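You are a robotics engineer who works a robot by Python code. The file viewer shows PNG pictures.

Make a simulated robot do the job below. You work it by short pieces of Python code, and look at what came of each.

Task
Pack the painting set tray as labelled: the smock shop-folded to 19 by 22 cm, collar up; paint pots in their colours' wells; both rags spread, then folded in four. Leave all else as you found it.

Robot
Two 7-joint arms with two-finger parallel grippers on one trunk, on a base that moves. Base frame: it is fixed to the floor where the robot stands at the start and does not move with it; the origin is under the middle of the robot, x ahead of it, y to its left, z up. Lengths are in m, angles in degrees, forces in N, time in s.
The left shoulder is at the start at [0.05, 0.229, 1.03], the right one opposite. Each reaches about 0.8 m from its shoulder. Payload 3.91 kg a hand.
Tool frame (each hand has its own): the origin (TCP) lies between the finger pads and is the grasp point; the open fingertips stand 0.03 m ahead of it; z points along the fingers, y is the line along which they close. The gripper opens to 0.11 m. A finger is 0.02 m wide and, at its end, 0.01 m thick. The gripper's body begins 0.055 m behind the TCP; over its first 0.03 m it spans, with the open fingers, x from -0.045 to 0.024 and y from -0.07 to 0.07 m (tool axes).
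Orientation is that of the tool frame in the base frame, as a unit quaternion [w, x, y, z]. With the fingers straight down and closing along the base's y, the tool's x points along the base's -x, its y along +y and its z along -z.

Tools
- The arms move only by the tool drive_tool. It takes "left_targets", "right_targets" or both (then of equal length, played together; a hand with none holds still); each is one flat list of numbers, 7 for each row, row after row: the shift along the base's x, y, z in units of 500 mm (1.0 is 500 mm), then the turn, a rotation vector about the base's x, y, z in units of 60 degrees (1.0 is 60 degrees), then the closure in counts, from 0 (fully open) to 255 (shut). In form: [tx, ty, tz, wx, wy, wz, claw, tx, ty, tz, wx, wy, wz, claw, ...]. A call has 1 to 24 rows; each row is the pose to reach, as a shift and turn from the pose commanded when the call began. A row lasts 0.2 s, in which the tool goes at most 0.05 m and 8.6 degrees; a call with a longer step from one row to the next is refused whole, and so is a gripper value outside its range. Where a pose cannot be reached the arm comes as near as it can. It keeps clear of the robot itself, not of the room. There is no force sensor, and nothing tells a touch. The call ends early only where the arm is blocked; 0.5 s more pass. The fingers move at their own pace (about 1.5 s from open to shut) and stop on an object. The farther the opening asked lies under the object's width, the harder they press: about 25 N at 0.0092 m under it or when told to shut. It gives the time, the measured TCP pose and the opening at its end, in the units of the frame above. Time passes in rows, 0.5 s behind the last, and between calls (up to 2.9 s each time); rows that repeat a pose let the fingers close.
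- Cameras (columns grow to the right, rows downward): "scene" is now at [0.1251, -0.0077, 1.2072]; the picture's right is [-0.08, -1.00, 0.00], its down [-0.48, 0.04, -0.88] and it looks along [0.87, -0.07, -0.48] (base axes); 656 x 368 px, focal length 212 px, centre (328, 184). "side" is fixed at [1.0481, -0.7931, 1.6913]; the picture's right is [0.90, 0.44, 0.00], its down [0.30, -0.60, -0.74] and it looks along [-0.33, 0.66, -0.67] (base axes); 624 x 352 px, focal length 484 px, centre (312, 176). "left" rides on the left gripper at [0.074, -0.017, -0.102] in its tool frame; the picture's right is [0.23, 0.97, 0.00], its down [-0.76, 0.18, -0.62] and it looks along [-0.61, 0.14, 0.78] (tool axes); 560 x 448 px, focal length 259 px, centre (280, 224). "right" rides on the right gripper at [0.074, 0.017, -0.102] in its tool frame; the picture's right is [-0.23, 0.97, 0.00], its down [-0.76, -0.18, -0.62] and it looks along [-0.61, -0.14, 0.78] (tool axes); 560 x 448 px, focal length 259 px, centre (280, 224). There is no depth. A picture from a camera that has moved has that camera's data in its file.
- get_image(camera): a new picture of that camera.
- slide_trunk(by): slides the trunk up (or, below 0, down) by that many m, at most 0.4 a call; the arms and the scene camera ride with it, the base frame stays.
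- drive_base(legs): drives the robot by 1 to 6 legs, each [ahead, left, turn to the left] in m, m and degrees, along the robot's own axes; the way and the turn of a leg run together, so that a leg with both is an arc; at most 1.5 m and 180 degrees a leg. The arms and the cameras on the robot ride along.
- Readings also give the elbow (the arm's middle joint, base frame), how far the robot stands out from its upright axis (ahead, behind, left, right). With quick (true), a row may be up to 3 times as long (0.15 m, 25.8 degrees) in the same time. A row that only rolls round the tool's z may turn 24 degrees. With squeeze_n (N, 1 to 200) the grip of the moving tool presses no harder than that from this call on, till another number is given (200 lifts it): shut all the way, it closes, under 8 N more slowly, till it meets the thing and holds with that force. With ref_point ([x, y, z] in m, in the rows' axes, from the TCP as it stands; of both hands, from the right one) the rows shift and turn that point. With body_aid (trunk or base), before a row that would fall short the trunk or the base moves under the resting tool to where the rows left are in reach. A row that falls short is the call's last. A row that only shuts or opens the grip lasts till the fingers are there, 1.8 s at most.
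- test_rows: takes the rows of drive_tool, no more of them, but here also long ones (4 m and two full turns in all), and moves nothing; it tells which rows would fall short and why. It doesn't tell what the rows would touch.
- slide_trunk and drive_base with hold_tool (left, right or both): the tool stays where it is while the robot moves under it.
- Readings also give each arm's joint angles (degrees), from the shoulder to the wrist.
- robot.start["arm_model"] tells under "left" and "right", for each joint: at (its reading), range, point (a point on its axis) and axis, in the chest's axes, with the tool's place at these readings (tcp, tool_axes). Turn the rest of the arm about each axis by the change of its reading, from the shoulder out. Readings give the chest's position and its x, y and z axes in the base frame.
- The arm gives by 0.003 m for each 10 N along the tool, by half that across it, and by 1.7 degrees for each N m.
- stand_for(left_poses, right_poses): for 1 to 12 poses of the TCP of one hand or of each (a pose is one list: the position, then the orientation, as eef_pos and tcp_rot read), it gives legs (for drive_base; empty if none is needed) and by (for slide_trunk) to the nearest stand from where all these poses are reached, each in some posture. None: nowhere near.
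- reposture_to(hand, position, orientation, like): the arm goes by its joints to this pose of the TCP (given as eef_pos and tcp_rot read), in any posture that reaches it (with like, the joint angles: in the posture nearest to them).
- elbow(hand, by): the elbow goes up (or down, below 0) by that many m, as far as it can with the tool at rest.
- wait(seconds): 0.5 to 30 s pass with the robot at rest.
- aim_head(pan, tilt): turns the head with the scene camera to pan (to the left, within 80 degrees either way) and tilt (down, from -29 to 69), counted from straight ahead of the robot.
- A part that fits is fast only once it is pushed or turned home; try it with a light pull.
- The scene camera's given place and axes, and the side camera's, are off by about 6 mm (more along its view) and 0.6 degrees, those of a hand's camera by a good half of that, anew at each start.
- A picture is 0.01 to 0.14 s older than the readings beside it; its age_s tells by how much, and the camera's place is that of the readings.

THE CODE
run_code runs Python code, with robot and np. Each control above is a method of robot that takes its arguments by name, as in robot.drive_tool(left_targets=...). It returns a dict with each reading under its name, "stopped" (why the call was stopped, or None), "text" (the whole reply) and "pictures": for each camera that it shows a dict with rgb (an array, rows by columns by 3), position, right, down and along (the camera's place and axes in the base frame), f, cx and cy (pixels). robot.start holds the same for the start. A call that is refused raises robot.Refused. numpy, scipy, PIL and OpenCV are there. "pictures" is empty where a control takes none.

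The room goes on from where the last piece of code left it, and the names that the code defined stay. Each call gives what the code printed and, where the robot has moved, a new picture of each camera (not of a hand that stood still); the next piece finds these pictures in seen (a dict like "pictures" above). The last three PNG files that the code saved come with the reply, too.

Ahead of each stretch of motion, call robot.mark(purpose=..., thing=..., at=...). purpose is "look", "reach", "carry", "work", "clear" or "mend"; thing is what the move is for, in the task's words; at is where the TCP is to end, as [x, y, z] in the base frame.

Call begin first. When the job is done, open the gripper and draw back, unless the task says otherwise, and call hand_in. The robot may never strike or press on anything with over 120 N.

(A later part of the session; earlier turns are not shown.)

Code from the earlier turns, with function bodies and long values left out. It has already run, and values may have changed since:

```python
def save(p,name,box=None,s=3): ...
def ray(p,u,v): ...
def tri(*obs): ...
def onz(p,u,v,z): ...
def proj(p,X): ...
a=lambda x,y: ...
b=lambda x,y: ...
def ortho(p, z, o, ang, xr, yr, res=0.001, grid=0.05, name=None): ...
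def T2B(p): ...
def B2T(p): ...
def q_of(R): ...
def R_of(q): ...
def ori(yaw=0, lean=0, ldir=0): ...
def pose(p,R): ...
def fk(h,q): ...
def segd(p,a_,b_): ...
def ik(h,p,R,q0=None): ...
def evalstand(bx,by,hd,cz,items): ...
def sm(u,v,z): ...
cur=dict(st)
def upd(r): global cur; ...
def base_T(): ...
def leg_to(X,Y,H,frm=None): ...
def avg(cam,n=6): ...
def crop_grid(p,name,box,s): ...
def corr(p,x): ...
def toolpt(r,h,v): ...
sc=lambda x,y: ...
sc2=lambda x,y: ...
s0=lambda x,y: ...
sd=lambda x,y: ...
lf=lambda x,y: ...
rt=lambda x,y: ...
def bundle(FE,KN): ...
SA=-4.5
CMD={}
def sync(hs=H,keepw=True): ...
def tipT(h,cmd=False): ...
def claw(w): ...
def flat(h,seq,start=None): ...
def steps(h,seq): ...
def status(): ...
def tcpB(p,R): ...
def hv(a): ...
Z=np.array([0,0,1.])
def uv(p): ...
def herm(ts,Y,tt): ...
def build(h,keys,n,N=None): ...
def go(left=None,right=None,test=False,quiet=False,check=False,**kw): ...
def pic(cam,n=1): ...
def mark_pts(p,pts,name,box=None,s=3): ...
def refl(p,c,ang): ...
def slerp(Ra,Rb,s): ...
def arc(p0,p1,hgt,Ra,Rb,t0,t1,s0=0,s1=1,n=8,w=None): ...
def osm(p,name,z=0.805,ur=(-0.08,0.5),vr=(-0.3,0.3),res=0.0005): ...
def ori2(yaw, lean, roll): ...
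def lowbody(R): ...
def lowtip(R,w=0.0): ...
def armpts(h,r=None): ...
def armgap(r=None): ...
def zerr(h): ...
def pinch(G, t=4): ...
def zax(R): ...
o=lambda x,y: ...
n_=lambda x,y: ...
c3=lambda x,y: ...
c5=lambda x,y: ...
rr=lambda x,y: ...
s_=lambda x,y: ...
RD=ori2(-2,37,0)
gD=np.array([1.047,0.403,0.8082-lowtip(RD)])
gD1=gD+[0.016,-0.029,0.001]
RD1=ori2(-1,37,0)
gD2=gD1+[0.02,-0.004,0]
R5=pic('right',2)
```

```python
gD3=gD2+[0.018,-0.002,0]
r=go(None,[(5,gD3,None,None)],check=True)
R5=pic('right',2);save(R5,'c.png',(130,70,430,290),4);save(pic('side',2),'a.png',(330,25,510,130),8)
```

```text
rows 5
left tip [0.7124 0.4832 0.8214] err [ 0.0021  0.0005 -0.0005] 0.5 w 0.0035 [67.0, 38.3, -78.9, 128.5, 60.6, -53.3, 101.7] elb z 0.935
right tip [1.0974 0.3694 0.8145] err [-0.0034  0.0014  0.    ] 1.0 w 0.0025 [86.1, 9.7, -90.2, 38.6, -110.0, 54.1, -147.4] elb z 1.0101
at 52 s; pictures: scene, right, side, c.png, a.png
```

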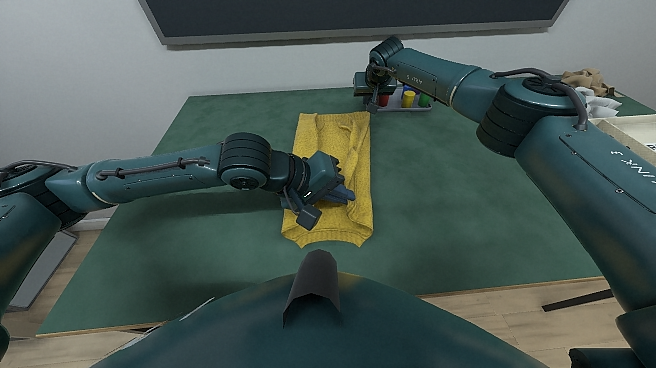

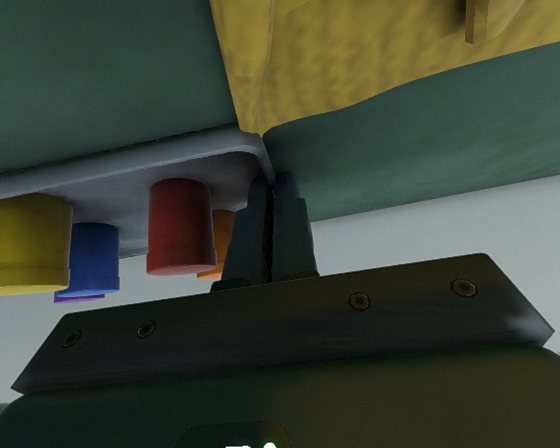

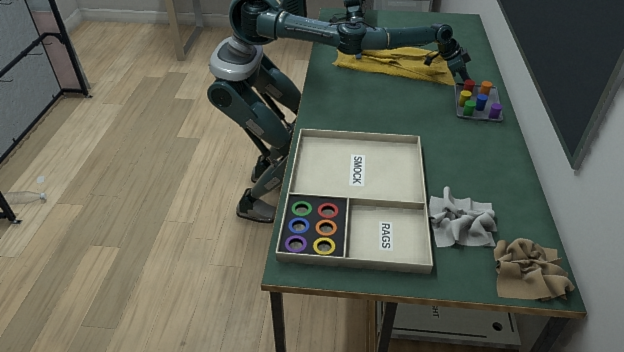

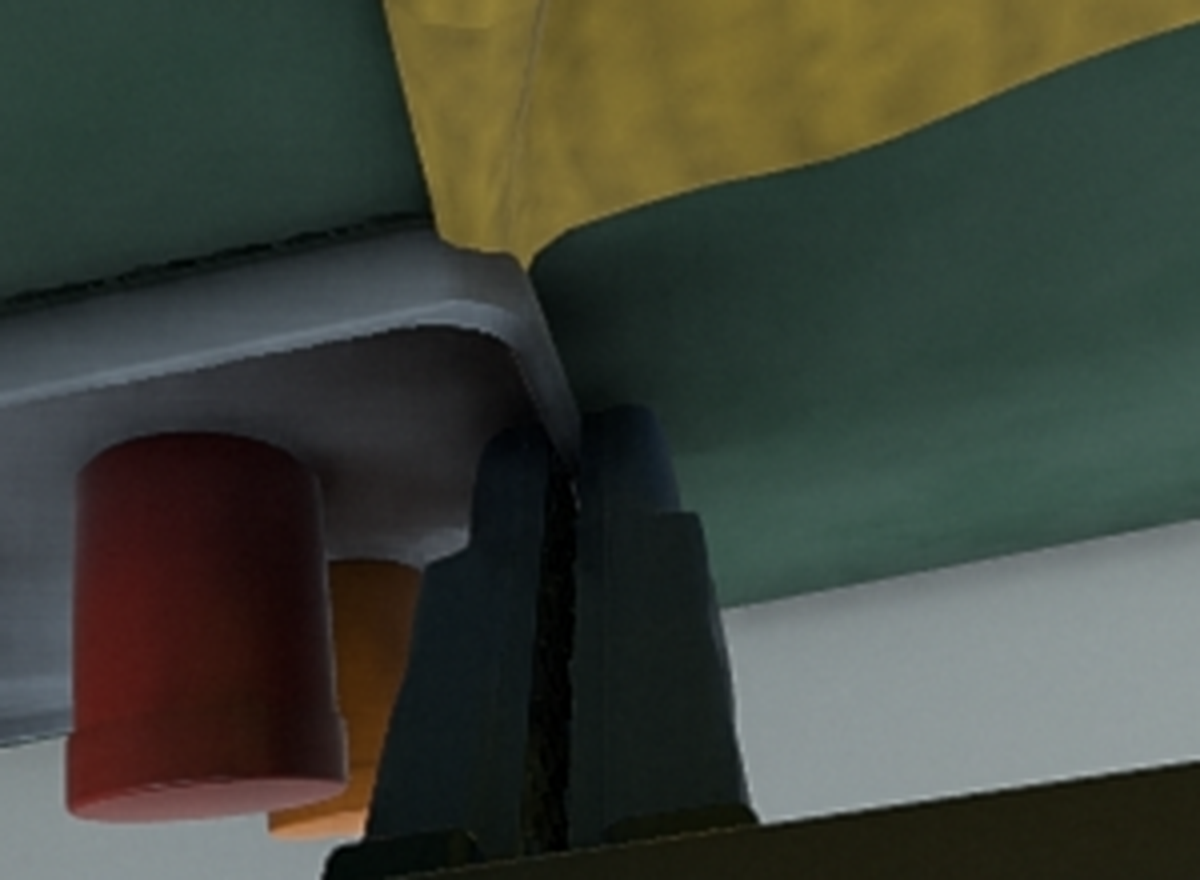

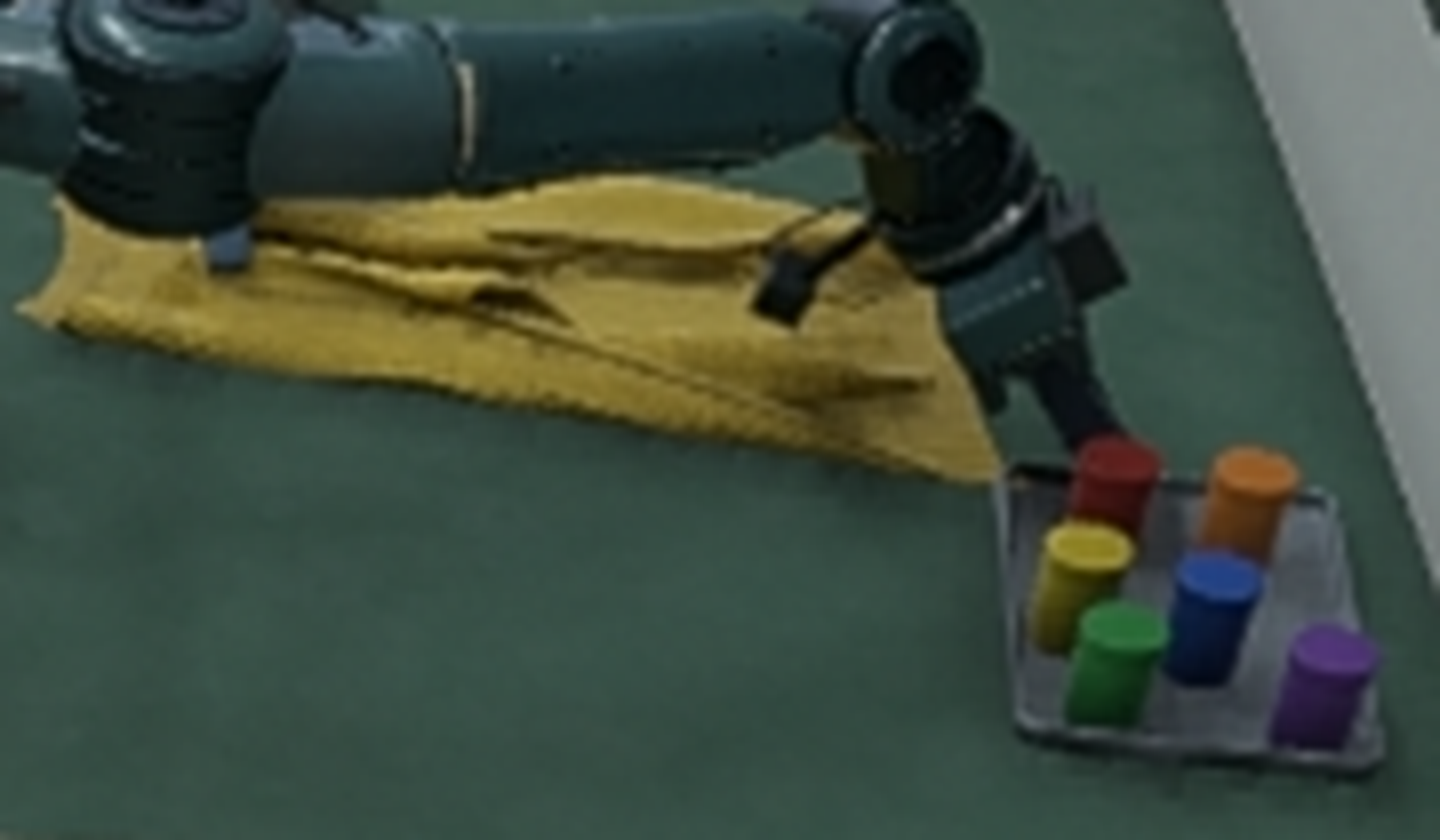

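```python
gD4=gD1+[0.001,-0.002,0]
r=go(None,[(6,gD4,RD1,None),(7,gD4,None,0.0),(9,gD4+Z*0.001,None,0.016),(12,gD4+[-0.022,0.002,0.04],ori2(-2,31,0),0.018),(16,sm(0.378,-0.135,0.85),ori2(SA,14,0),0.036)],check=True)
R5=pic('right',2);save(R5,'c.png',(130,70,430,290),4);save(pic('side',2),'a.png',(330,25,510,130),8);osm(pic('scene',2),'b.png');
```

```text
rows 16
left tip [0.7106 0.4832 0.8213] err [ 0.0005  0.0004 -0.0006] 0.3 w 0.0035 [67.0, 38.3, -78.9, 128.7, 61.0, -53.3, 101.5] elb z 0.935
right tip [0.9812 0.3725 0.8512] err [-0.0012  0.0003  0.0012] 0.5 w 0.0365 [93.0, 19.1, -89.0, 59.6, -97.8, 82.1, -139.0] elb z 1.047
at 55 s; pictures: scene, right, side, c.png, a.png, b.png
```

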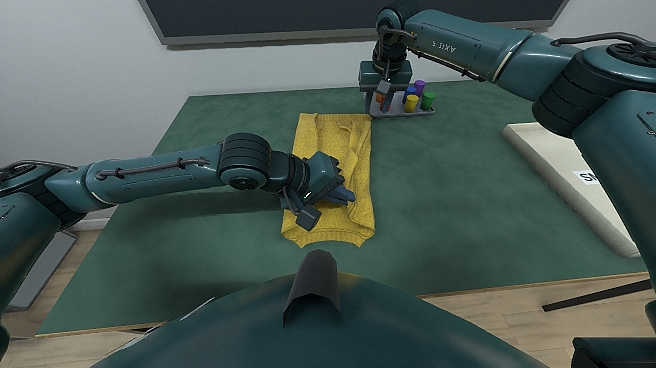

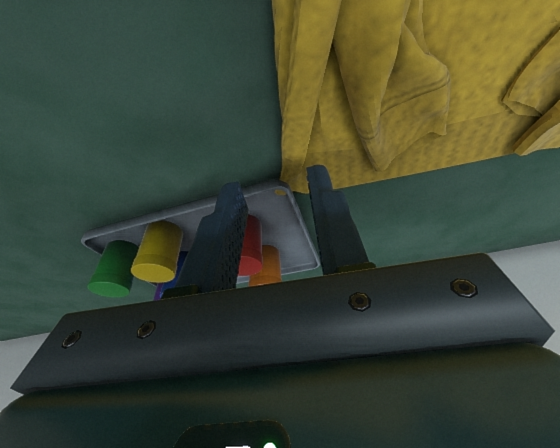

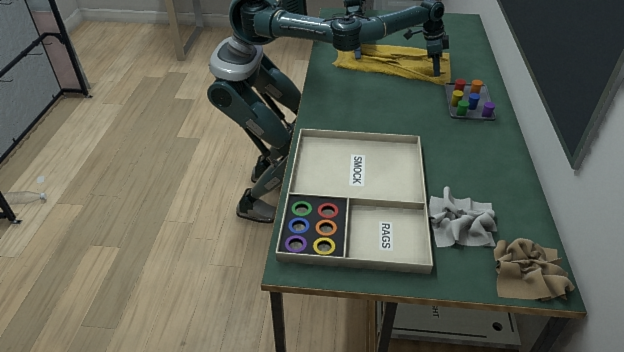

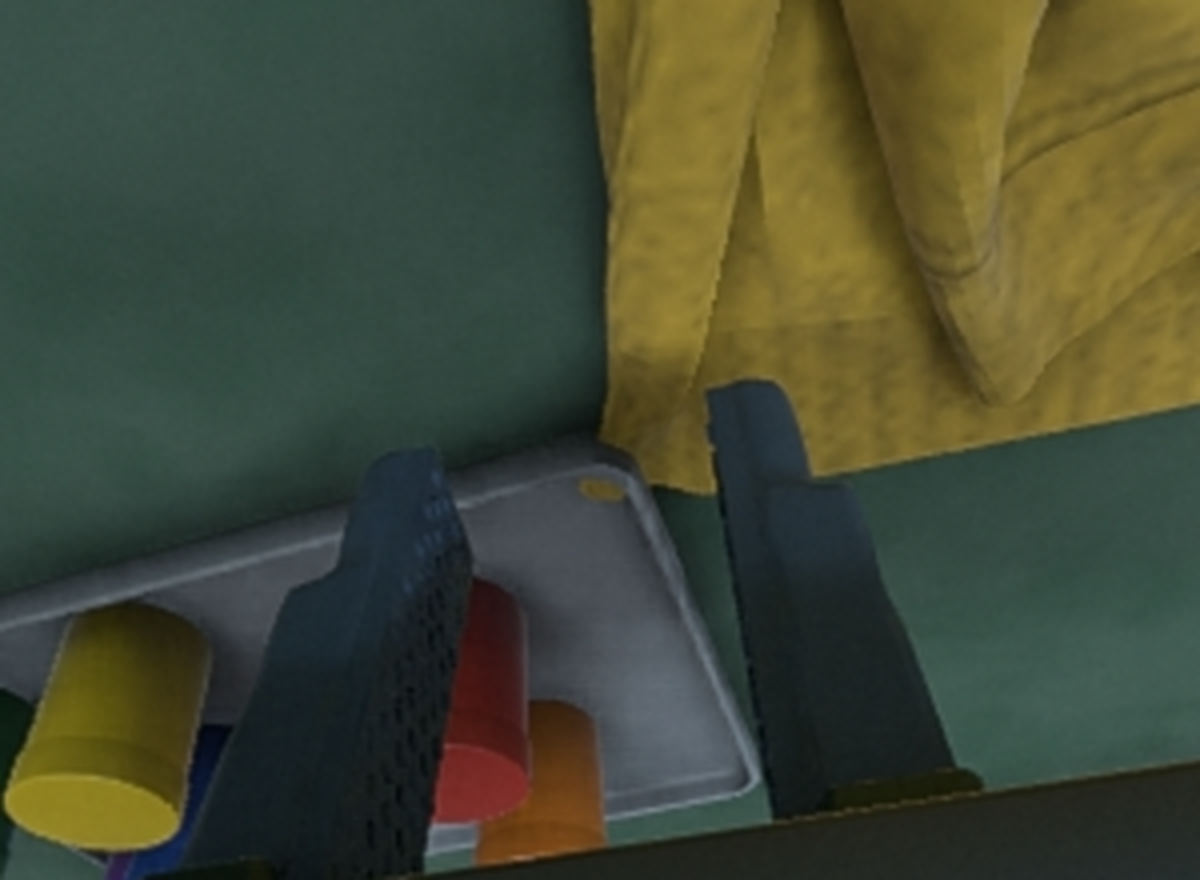

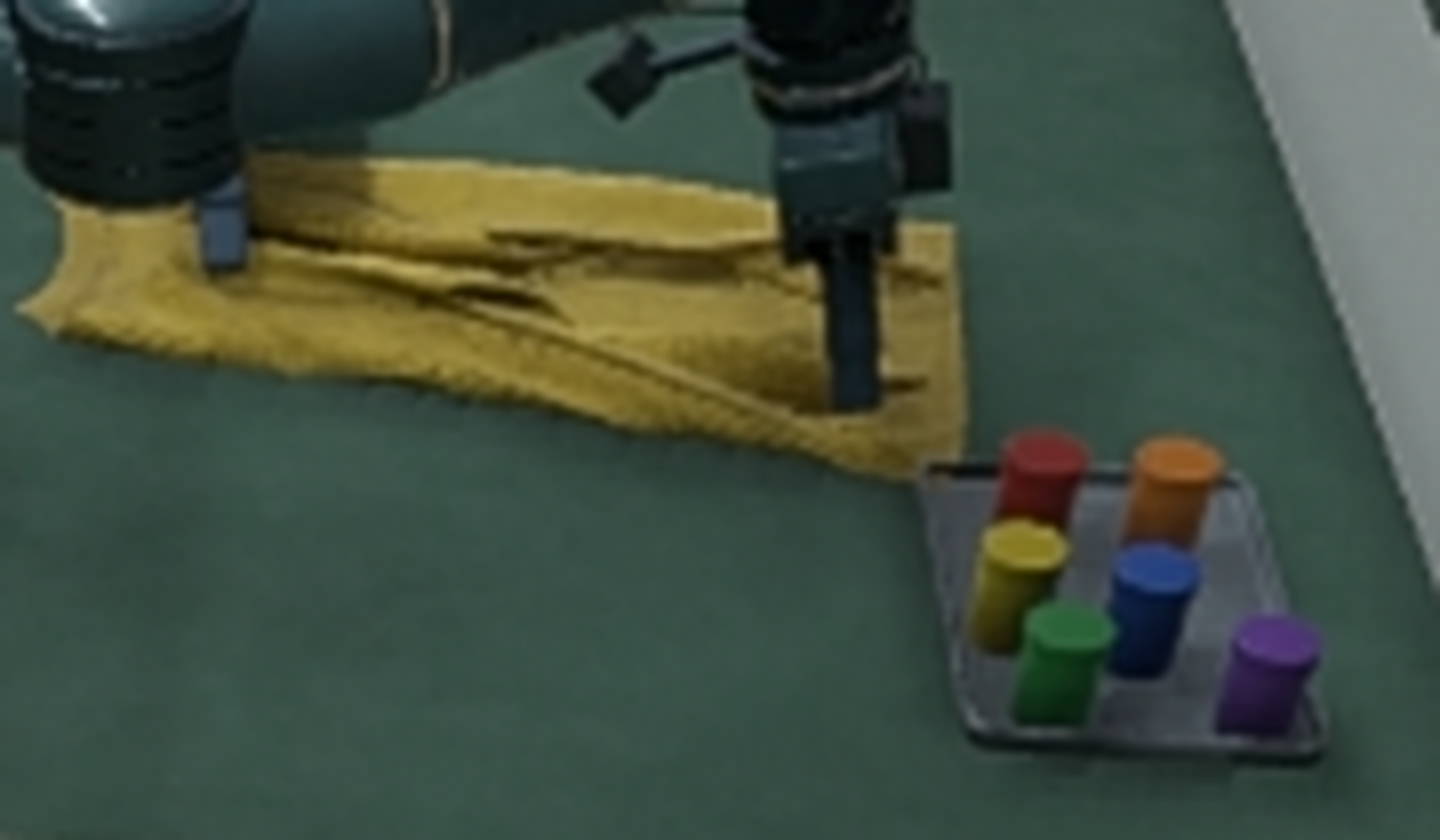

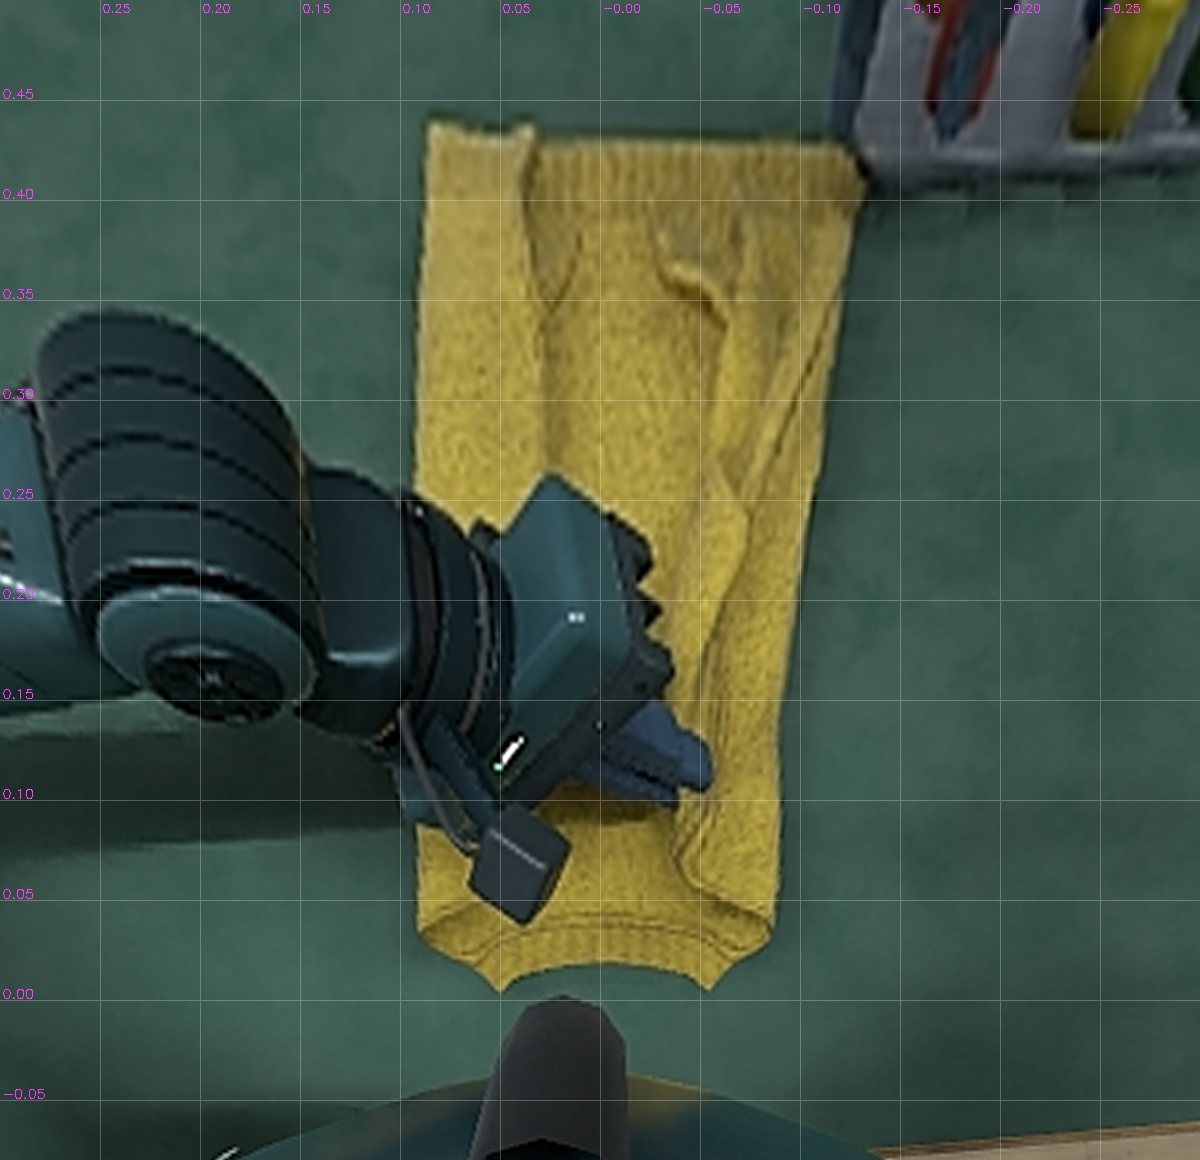

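```python
rr=lambda x,y:(R5,130+x/4,70+y/4)
for nm,p,z in [('wall bot',(590,434),0.805),('wall bot2',(450,472),0.805),('rim',(600,468),0.816),('rim2',(470,505),0.816),('rim left',(645,500),0.816),('tip',(602,489),0.807),('edge',(603,425),0.807),('edge',(607,350),0.809),('edge',(607,200),0.81),('flap edge',(700,375),0.813),('flap edge',(740,190),0.818),('hem',(660,487),0.807),('hem',(850,468),0.807),('red top',(470,785),0.852)]:
    print(nm,uv(B2T(onz(*rr(*p),z))))
```

```text
wall bot [ 0.4112 -0.1389]
wall bot2 [ 0.4133 -0.1679]
rim [ 0.4099 -0.1373]
rim2 [ 0.4125 -0.1633]
rim left [ 0.4206 -0.1309]
tip [ 0.4244 -0.1397]
edge [ 0.4079 -0.1357]
edge [ 0.3895 -0.131 ]
edge [ 0.3617 -0.1249]
flap edge [ 0.396  -0.1162]
flap edge [ 0.3603 -0.1057]
hem [ 0.4272 -0.1283]
hem [ 0.4327 -0.0904]
red top [ 0.4542 -0.1767]
at 55 s; pictures: none, as the robot has not moved
```

```python
RP=ori2(SA,14,0)
gP=sm(0.391,-0.128,0.8055-0.0015-lowtip(RP))
r=go(None,[(3,gP+Z*0.012+[-0.002,0,0],RP,0.03),(5,gP,RP,0.03)],check=True)
r=pinch({'right':hv(90+SA)*0.003},3)
p=tipT('right',1)
r=go(None,[(2,p+[0.003,-0.001,0.014],None,None),(5,sm(0.413,-0.134,0.834),ori2(SA,17,0),None),(7,sm(0.421,-0.138,0.846),None,None)],check=True)
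R5=pic('right',2);save(R5,'c.png',(130,70,430,290),4);save(pic('side',2),'a.png',(400,40,510,130),12)
```

```text
rows 5
left tip [0.7104 0.4832 0.8214] err [ 0.0003  0.0004 -0.0005] 0.3 w 0.0035 [67.0, 38.3, -78.9, 128.6, 60.9, -53.3, 101.5] elb z 0.935
right tip [0.9943 0.378  0.8091] err [-0.0016 -0.0002  0.0029] 0.5 w 0.0302 [89.1, 15.8, -90.2, 53.7, -99.2, 77.8, -141.0] elb z 1.0271
right press 0.0029 contact z 0.8070
rows 4
left tip [0.7106 0.4832 0.8213] err [ 0.0004  0.0005 -0.0006] 0.3 w 0.0035 [67.0, 38.3, -78.9, 128.6, 60.9, -53.3, 101.5] elb z 0.935
right tip [0.9945 0.3813 0.8091] err [-0.0016  0.0001  0.0018] 0.4 w 0.0025 [89.1, 15.3, -90.1, 53.2, -99.0, 77.9, -141.1] elb z 1.027
rows 7
left tip [0.7139 0.4829 0.822 ] err [ 0.0034  0.0002 -0.    ] 0.9 w 0.0035 [67.0, 38.3, -78.8, 128.5, 60.4, -53.2, 101.8] elb z 0.935
right tip [1.0212 0.3681 0.8458] err [-0.0033  0.0021 -0.0001] 0.9 w 0.0022 [92.1, 12.0, -88.8, 43.6, -97.9, 78.7, -147.9] elb z 1.0429
at 60 s; pictures: scene, right, side, c.png, a.png
```

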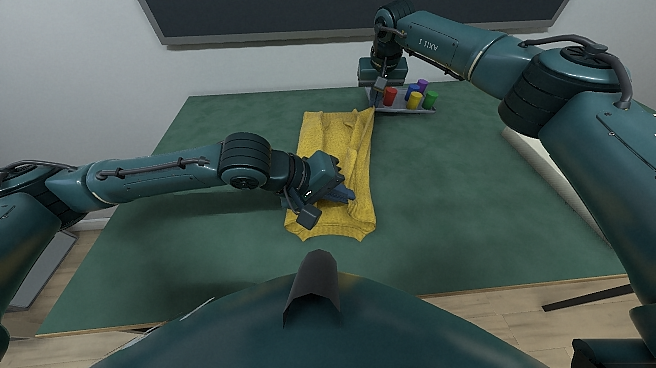

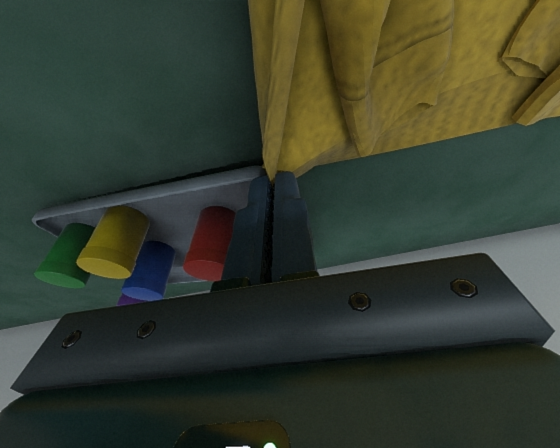

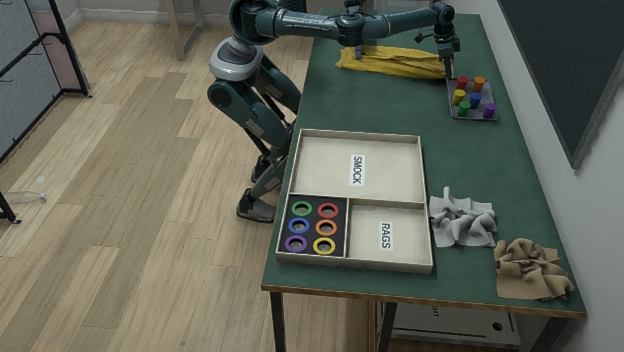

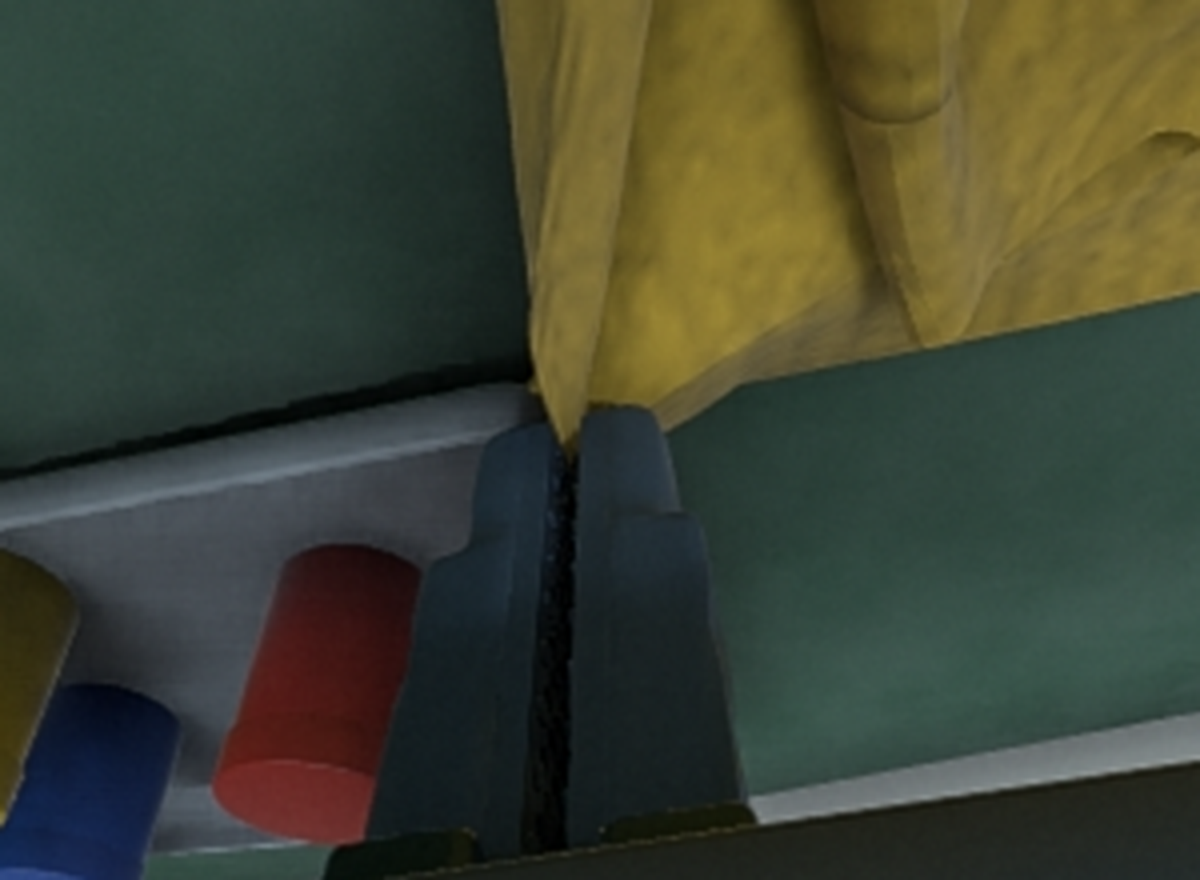

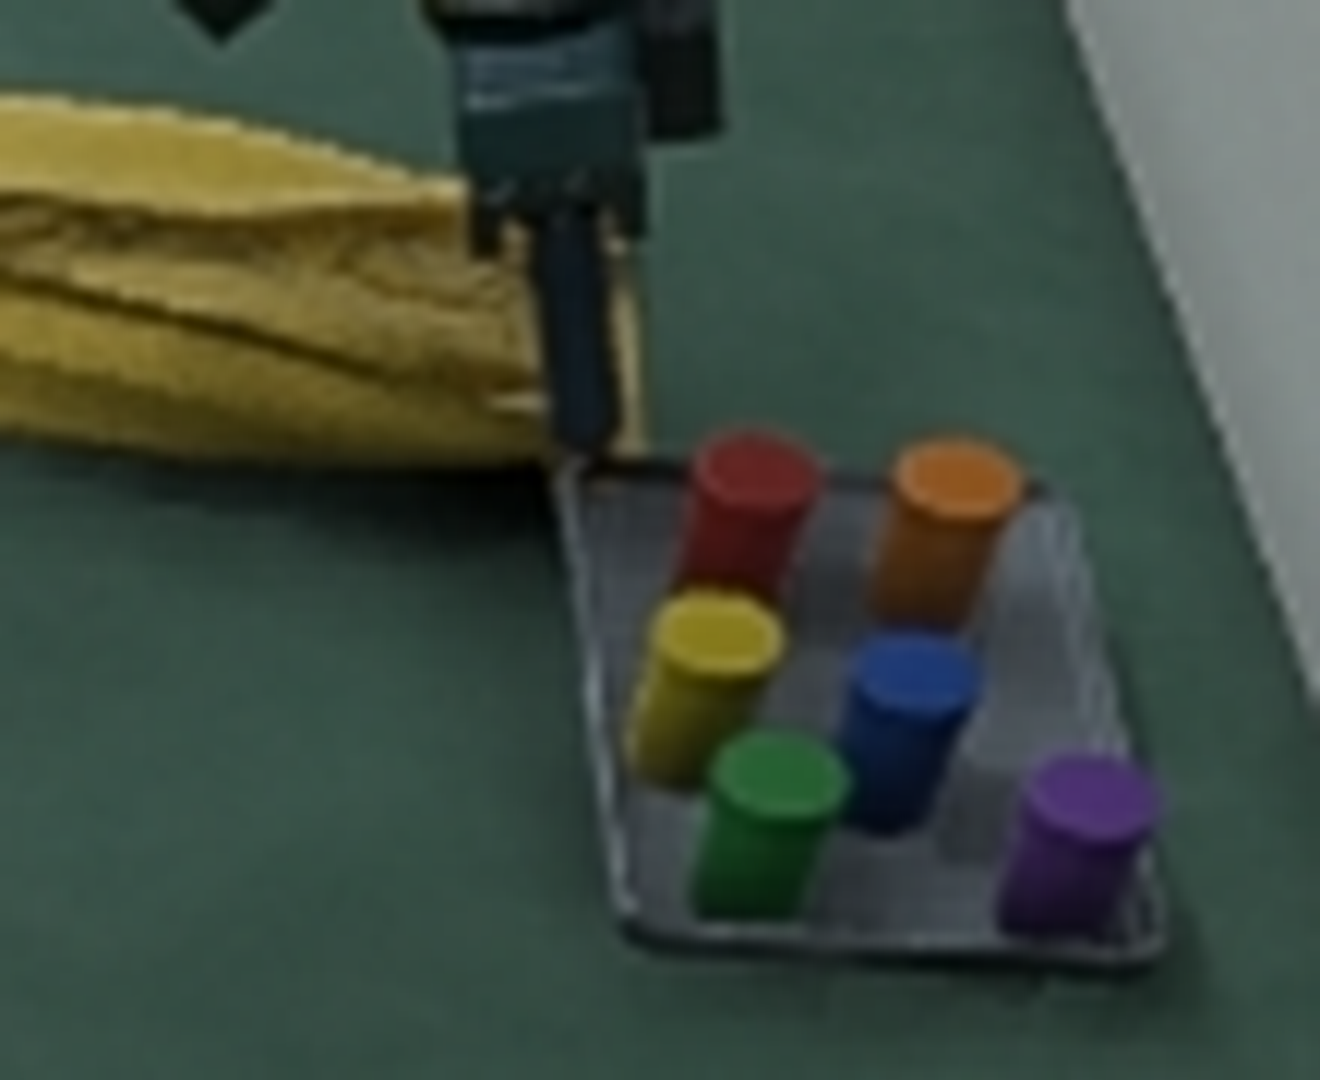

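```python
p1=sm(0.392,-0.126,0.816)
r=go(None,[(3,sm(0.405,-0.131,0.832),None,None),(6,p1,RP,None),(8,p1+Z*0.002,None,0.016),(11,p1+[0.004,-0.002,0.04],ori2(-2,24,0),0.018),(14,gD4+[-0.018,0.001,0.036],RD1,0.018)],check=True)
R5=pic('right',2);save(R5,'c.png',(130,70,430,290),4)
```

```text
rows 14
left tip [0.7106 0.4831 0.8219] err [ 0.0005  0.0003 -0.    ] 0.3 w 0.0035 [67.1, 38.2, -78.9, 128.6, 61.0, -53.4, 101.6] elb z 0.935
right tip [1.045  0.3729 0.8514] err [-0.001  -0.0001  0.0007] 0.2 w 0.0182 [90.7, 22.1, -92.2, 65.8, -114.8, 61.1, -132.7] elb z 1.0338
at 64 s; pictures: scene, right, side, c.png
```

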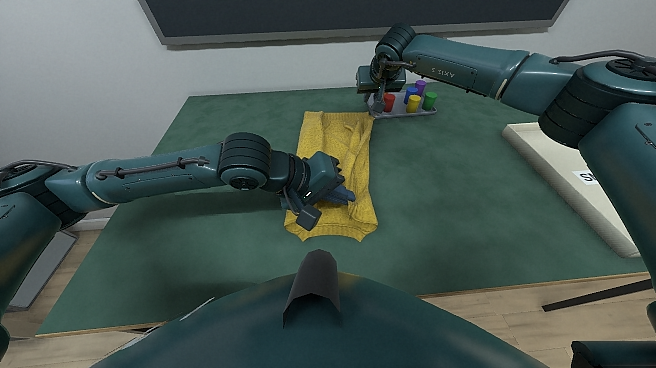

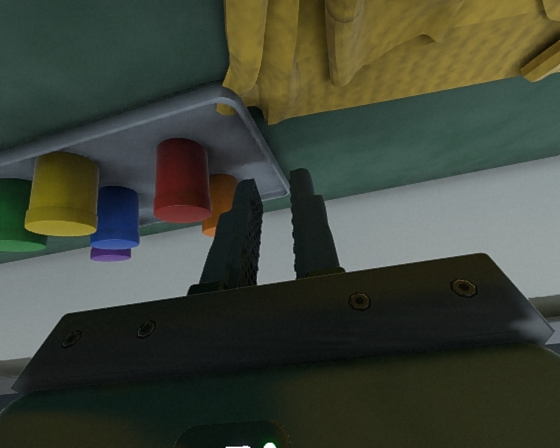

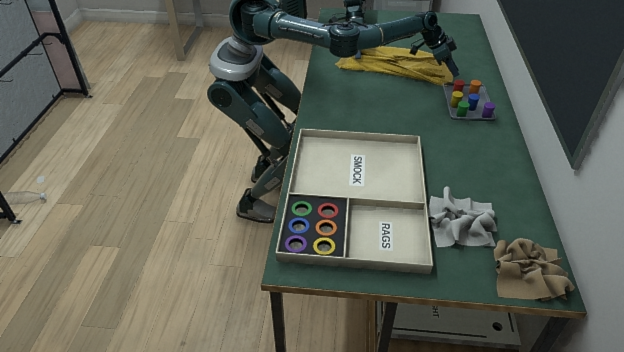

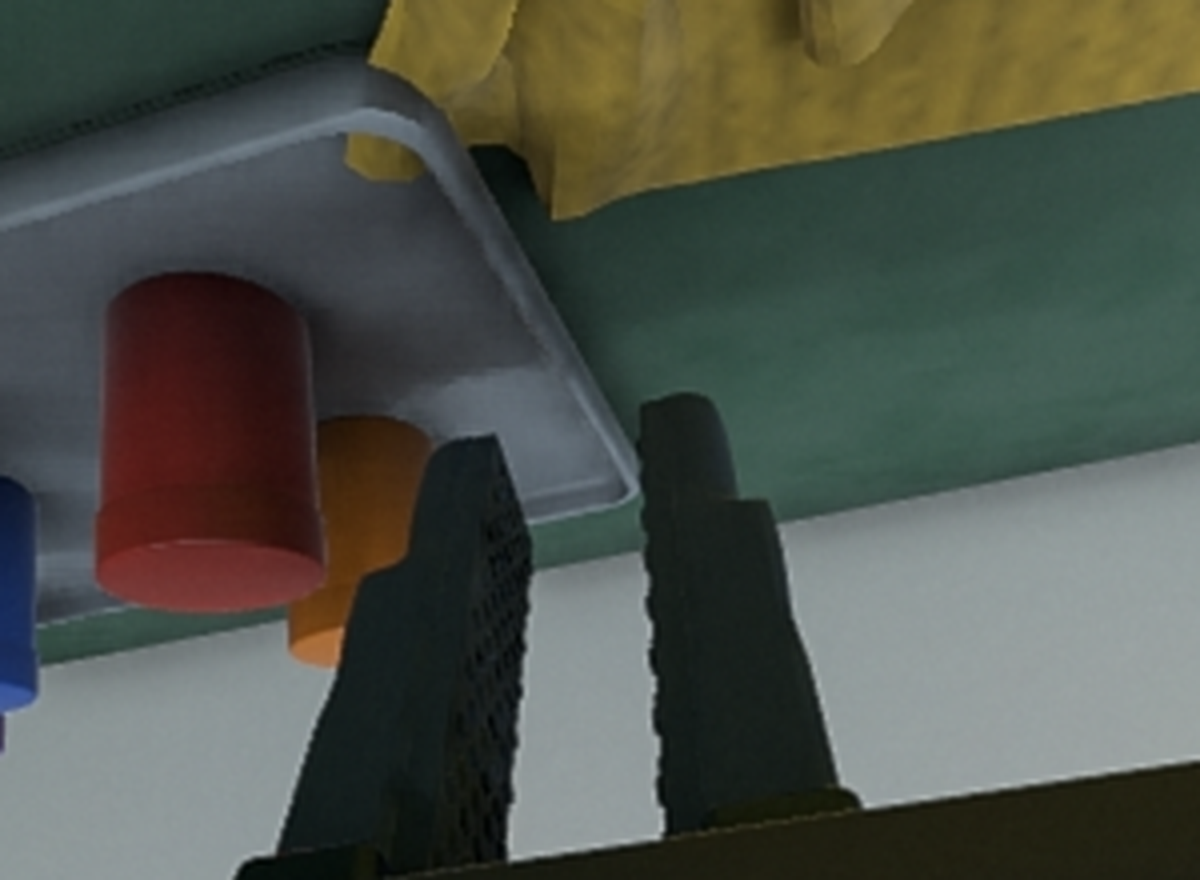

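```python
rr=lambda x,y:(R5,130+x/4,70+y/4)
for nm,p,z in [('rim',(455,185),0.816),('rim',(550,350),0.816),('rim',(620,460),0.816),('near',(340,122),0.816),('near',(20,212),0.816),('tip',(370,180),0.807),('hem',(555,216),0.812),('hem',(475,148),0.807),('hem',(900,148),0.807),('red top',(212,575),0.852)]:
    X=B2T(onz(*rr(*p),z));print(nm,X,uv(X))
```

```text
rim [1.0247 0.3655 0.816 ] [ 0.4209 -0.1383]
rim [1.0706 0.3667 0.816 ] [ 0.4665 -0.1335]
rim [1.1229 0.3695 0.816 ] [ 0.5184 -0.1266]
near [1.0094 0.3566 0.816 ] [ 0.4063 -0.1483]
near [1.0096 0.3139 0.816 ] [ 0.4098 -0.1909]
tip [1.0304 0.352  0.807 ] [ 0.4276 -0.1513]
hem [1.0413 0.3755 0.812 ] [ 0.4366 -0.1271]
hem [1.0297 0.3676 0.807 ] [ 0.4257 -0.1358]
hem [1.0525 0.4266 0.807 ] [ 0.4437 -0.0752]
red top [1.0504 0.3135 0.852 ] [ 0.4506 -0.1881]
at 64 s; pictures: none, as the robot has not moved
```

```python
RD=ori2(2,38,0)
gD=np.array([1.070,0.3667,0.8085-lowtip(RD)])
r=go(None,[(2,gD+[-0.006,0,0.014],RD,0.018),(4,gD,RD,0.018)],check=True)
assert zerr('right')<0.004
r=go(None,[(1,None,None,0.0),(2,None,None,0.0)])
def errT(h): return B2T(np.array(cur[h+'_eef_pos'])-CMD[h][0])
pl0=tipT('left',1)
gD5=gD+[0.03,0.003,0.0005]
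r=go([(8,pl0-hv(SA)*0.016,None,None)],[(8,gD5,None,None)],check=True)
R5=pic('right',2);save(R5,'c.png',(130,70,430,290),4);save(pic('side',2),'a.png',(330,25,510,130),8)
```

```text
rows 4
left tip [0.7104 0.483  0.822 ] err [0.0003 0.0003 0.0001] 0.3 w 0.0035 [67.1, 38.2, -78.9, 128.6, 61.0, -53.4, 101.6] elb z 0.935
right tip [1.0687 0.3665 0.8154] err [-0.0013 -0.0001  0.0013] 0.3 w 0.0182 [86.6, 19.4, -92.4, 57.1, -114.1, 53.9, -140.2] elb z 1.0131
rows 2
left tip [0.7104 0.483  0.822 ] err [0.0003 0.0003 0.0001] 0.3 w 0.0035 [67.1, 38.2, -78.9, 128.6, 61.0, -53.4, 101.6] elb z 0.935
right tip [1.0688 0.3669 0.8155] err [-0.0013  0.0002  0.0014] 0.4 w 0.0022 [86.6, 19.4, -92.3, 57.2, -114.2, 53.8, -140.1] elb z 1.0131
rows 8
left tip [0.6971 0.4843 0.8222] err [0.0027 0.0002 0.0003] 0.7 w 0.0035 [67.2, 38.5, -79.9, 131.6, 57.9, -54.0, 105.3] elb z 0.9351
right tip [1.0961 0.3704 0.8149] err [-0.0037  0.0008  0.0005] 1.0 w 0.0025 [86.0, 11.6, -90.5, 41.7, -109.7, 52.6, -149.1] elb z 1.0089
at 69 s; pictures: scene, right, left, side, c.png, a.png
```

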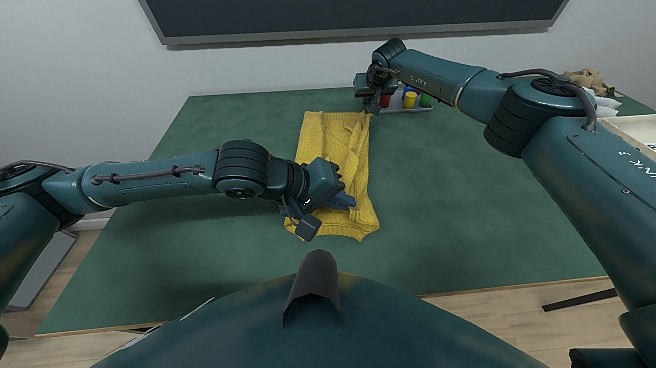

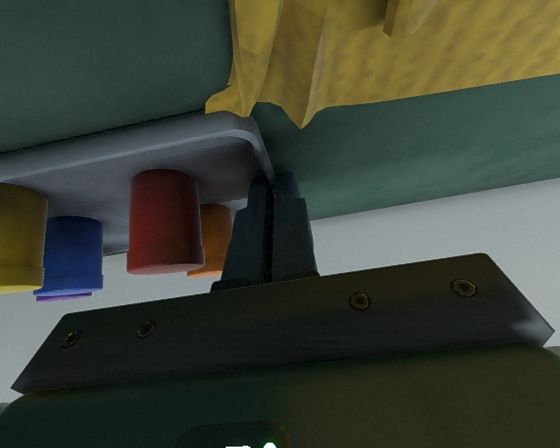

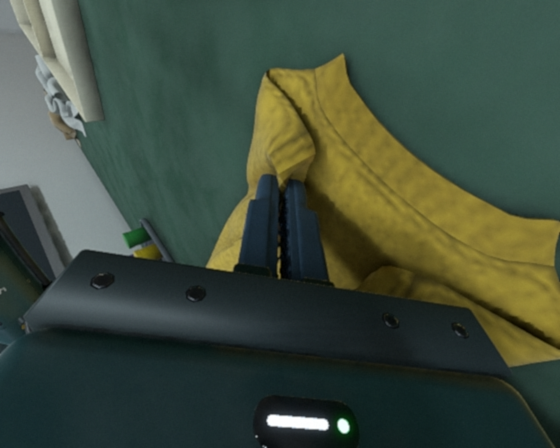

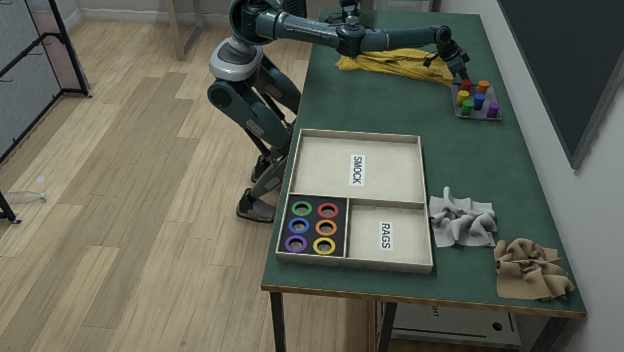

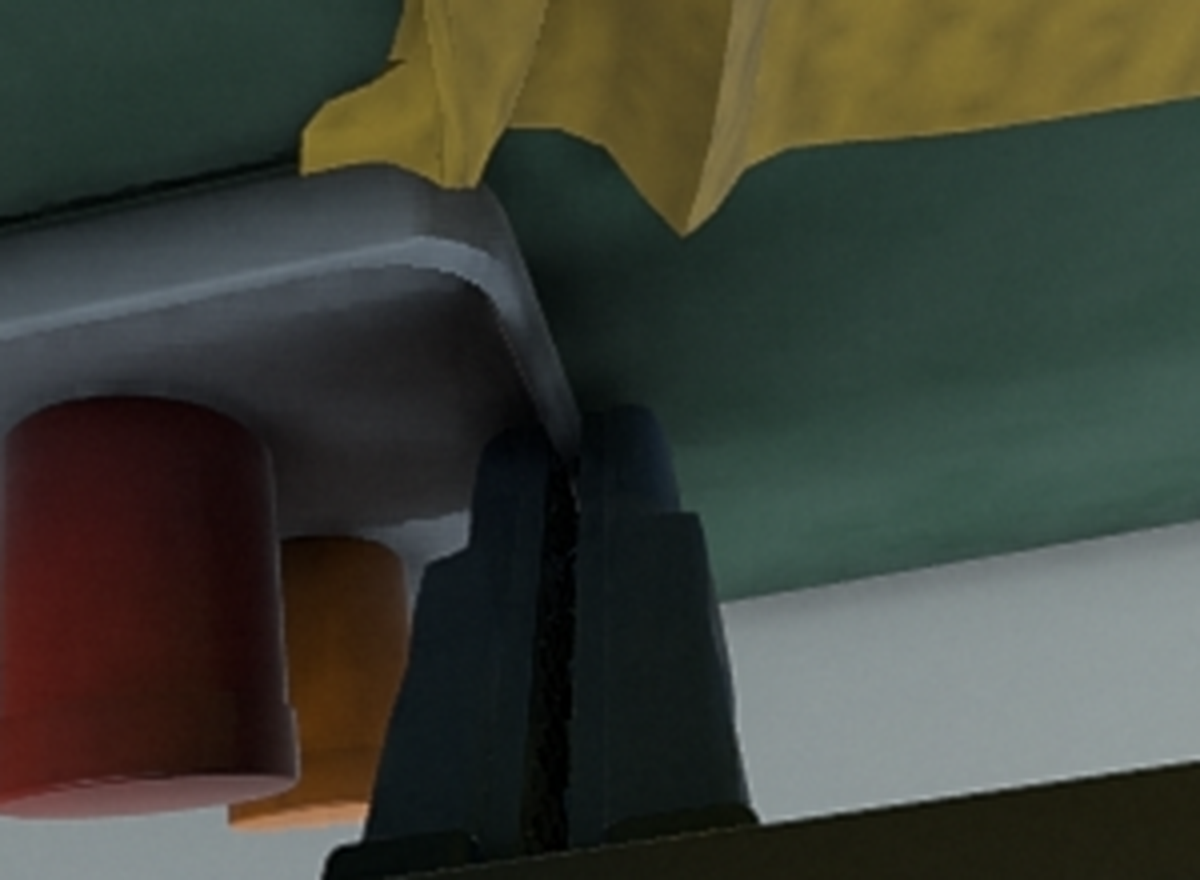

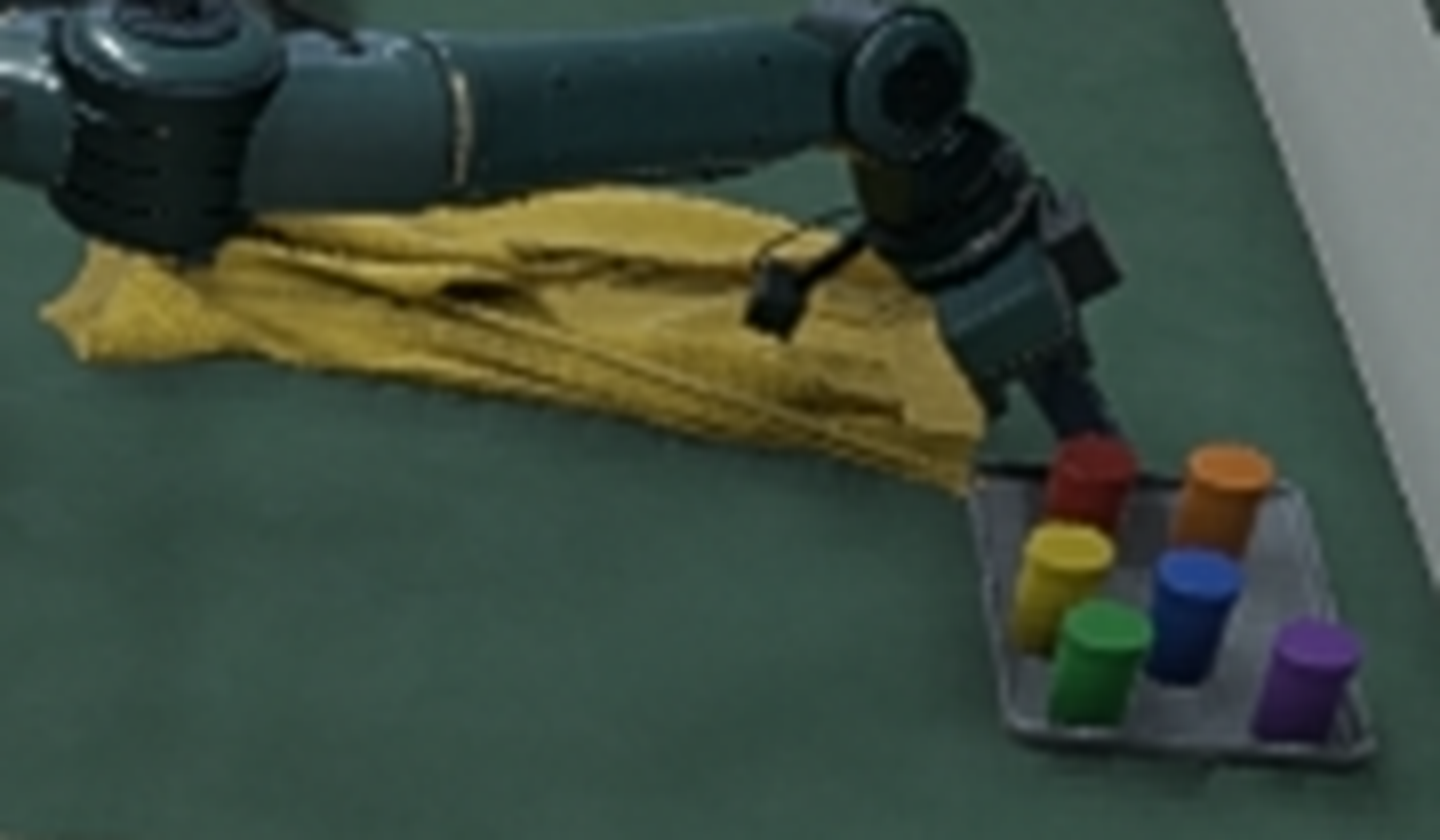

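```python
gD6=gD5+[0.009,0.0,0]
r=go([(4,pl0-hv(SA)*0.019,None,None)],[(4,gD6,ori2(2,38,0),None)],check=True)
R5=pic('right',2);save(R5,'c.png',(130,40,430,260),4);save(pic('side',2),'a.png',(330,25,510,130),8)
```

```text
rows 4
left tip [0.6963 0.4843 0.8223] err [0.0047 0.     0.0003] 1.0 w 0.0035 [67.0, 38.5, -79.9, 131.9, 57.2, -54.3, 105.8] elb z 0.934
right tip [1.1054 0.3719 0.8146] err [-0.0034  0.0023  0.0002] 1.0 w 0.0027 [85.8, 8.3, -89.5, 35.0, -108.0, 51.9, -153.2] elb z 1.0079
at 70 s; pictures: scene, right, side, c.png, a.png
```

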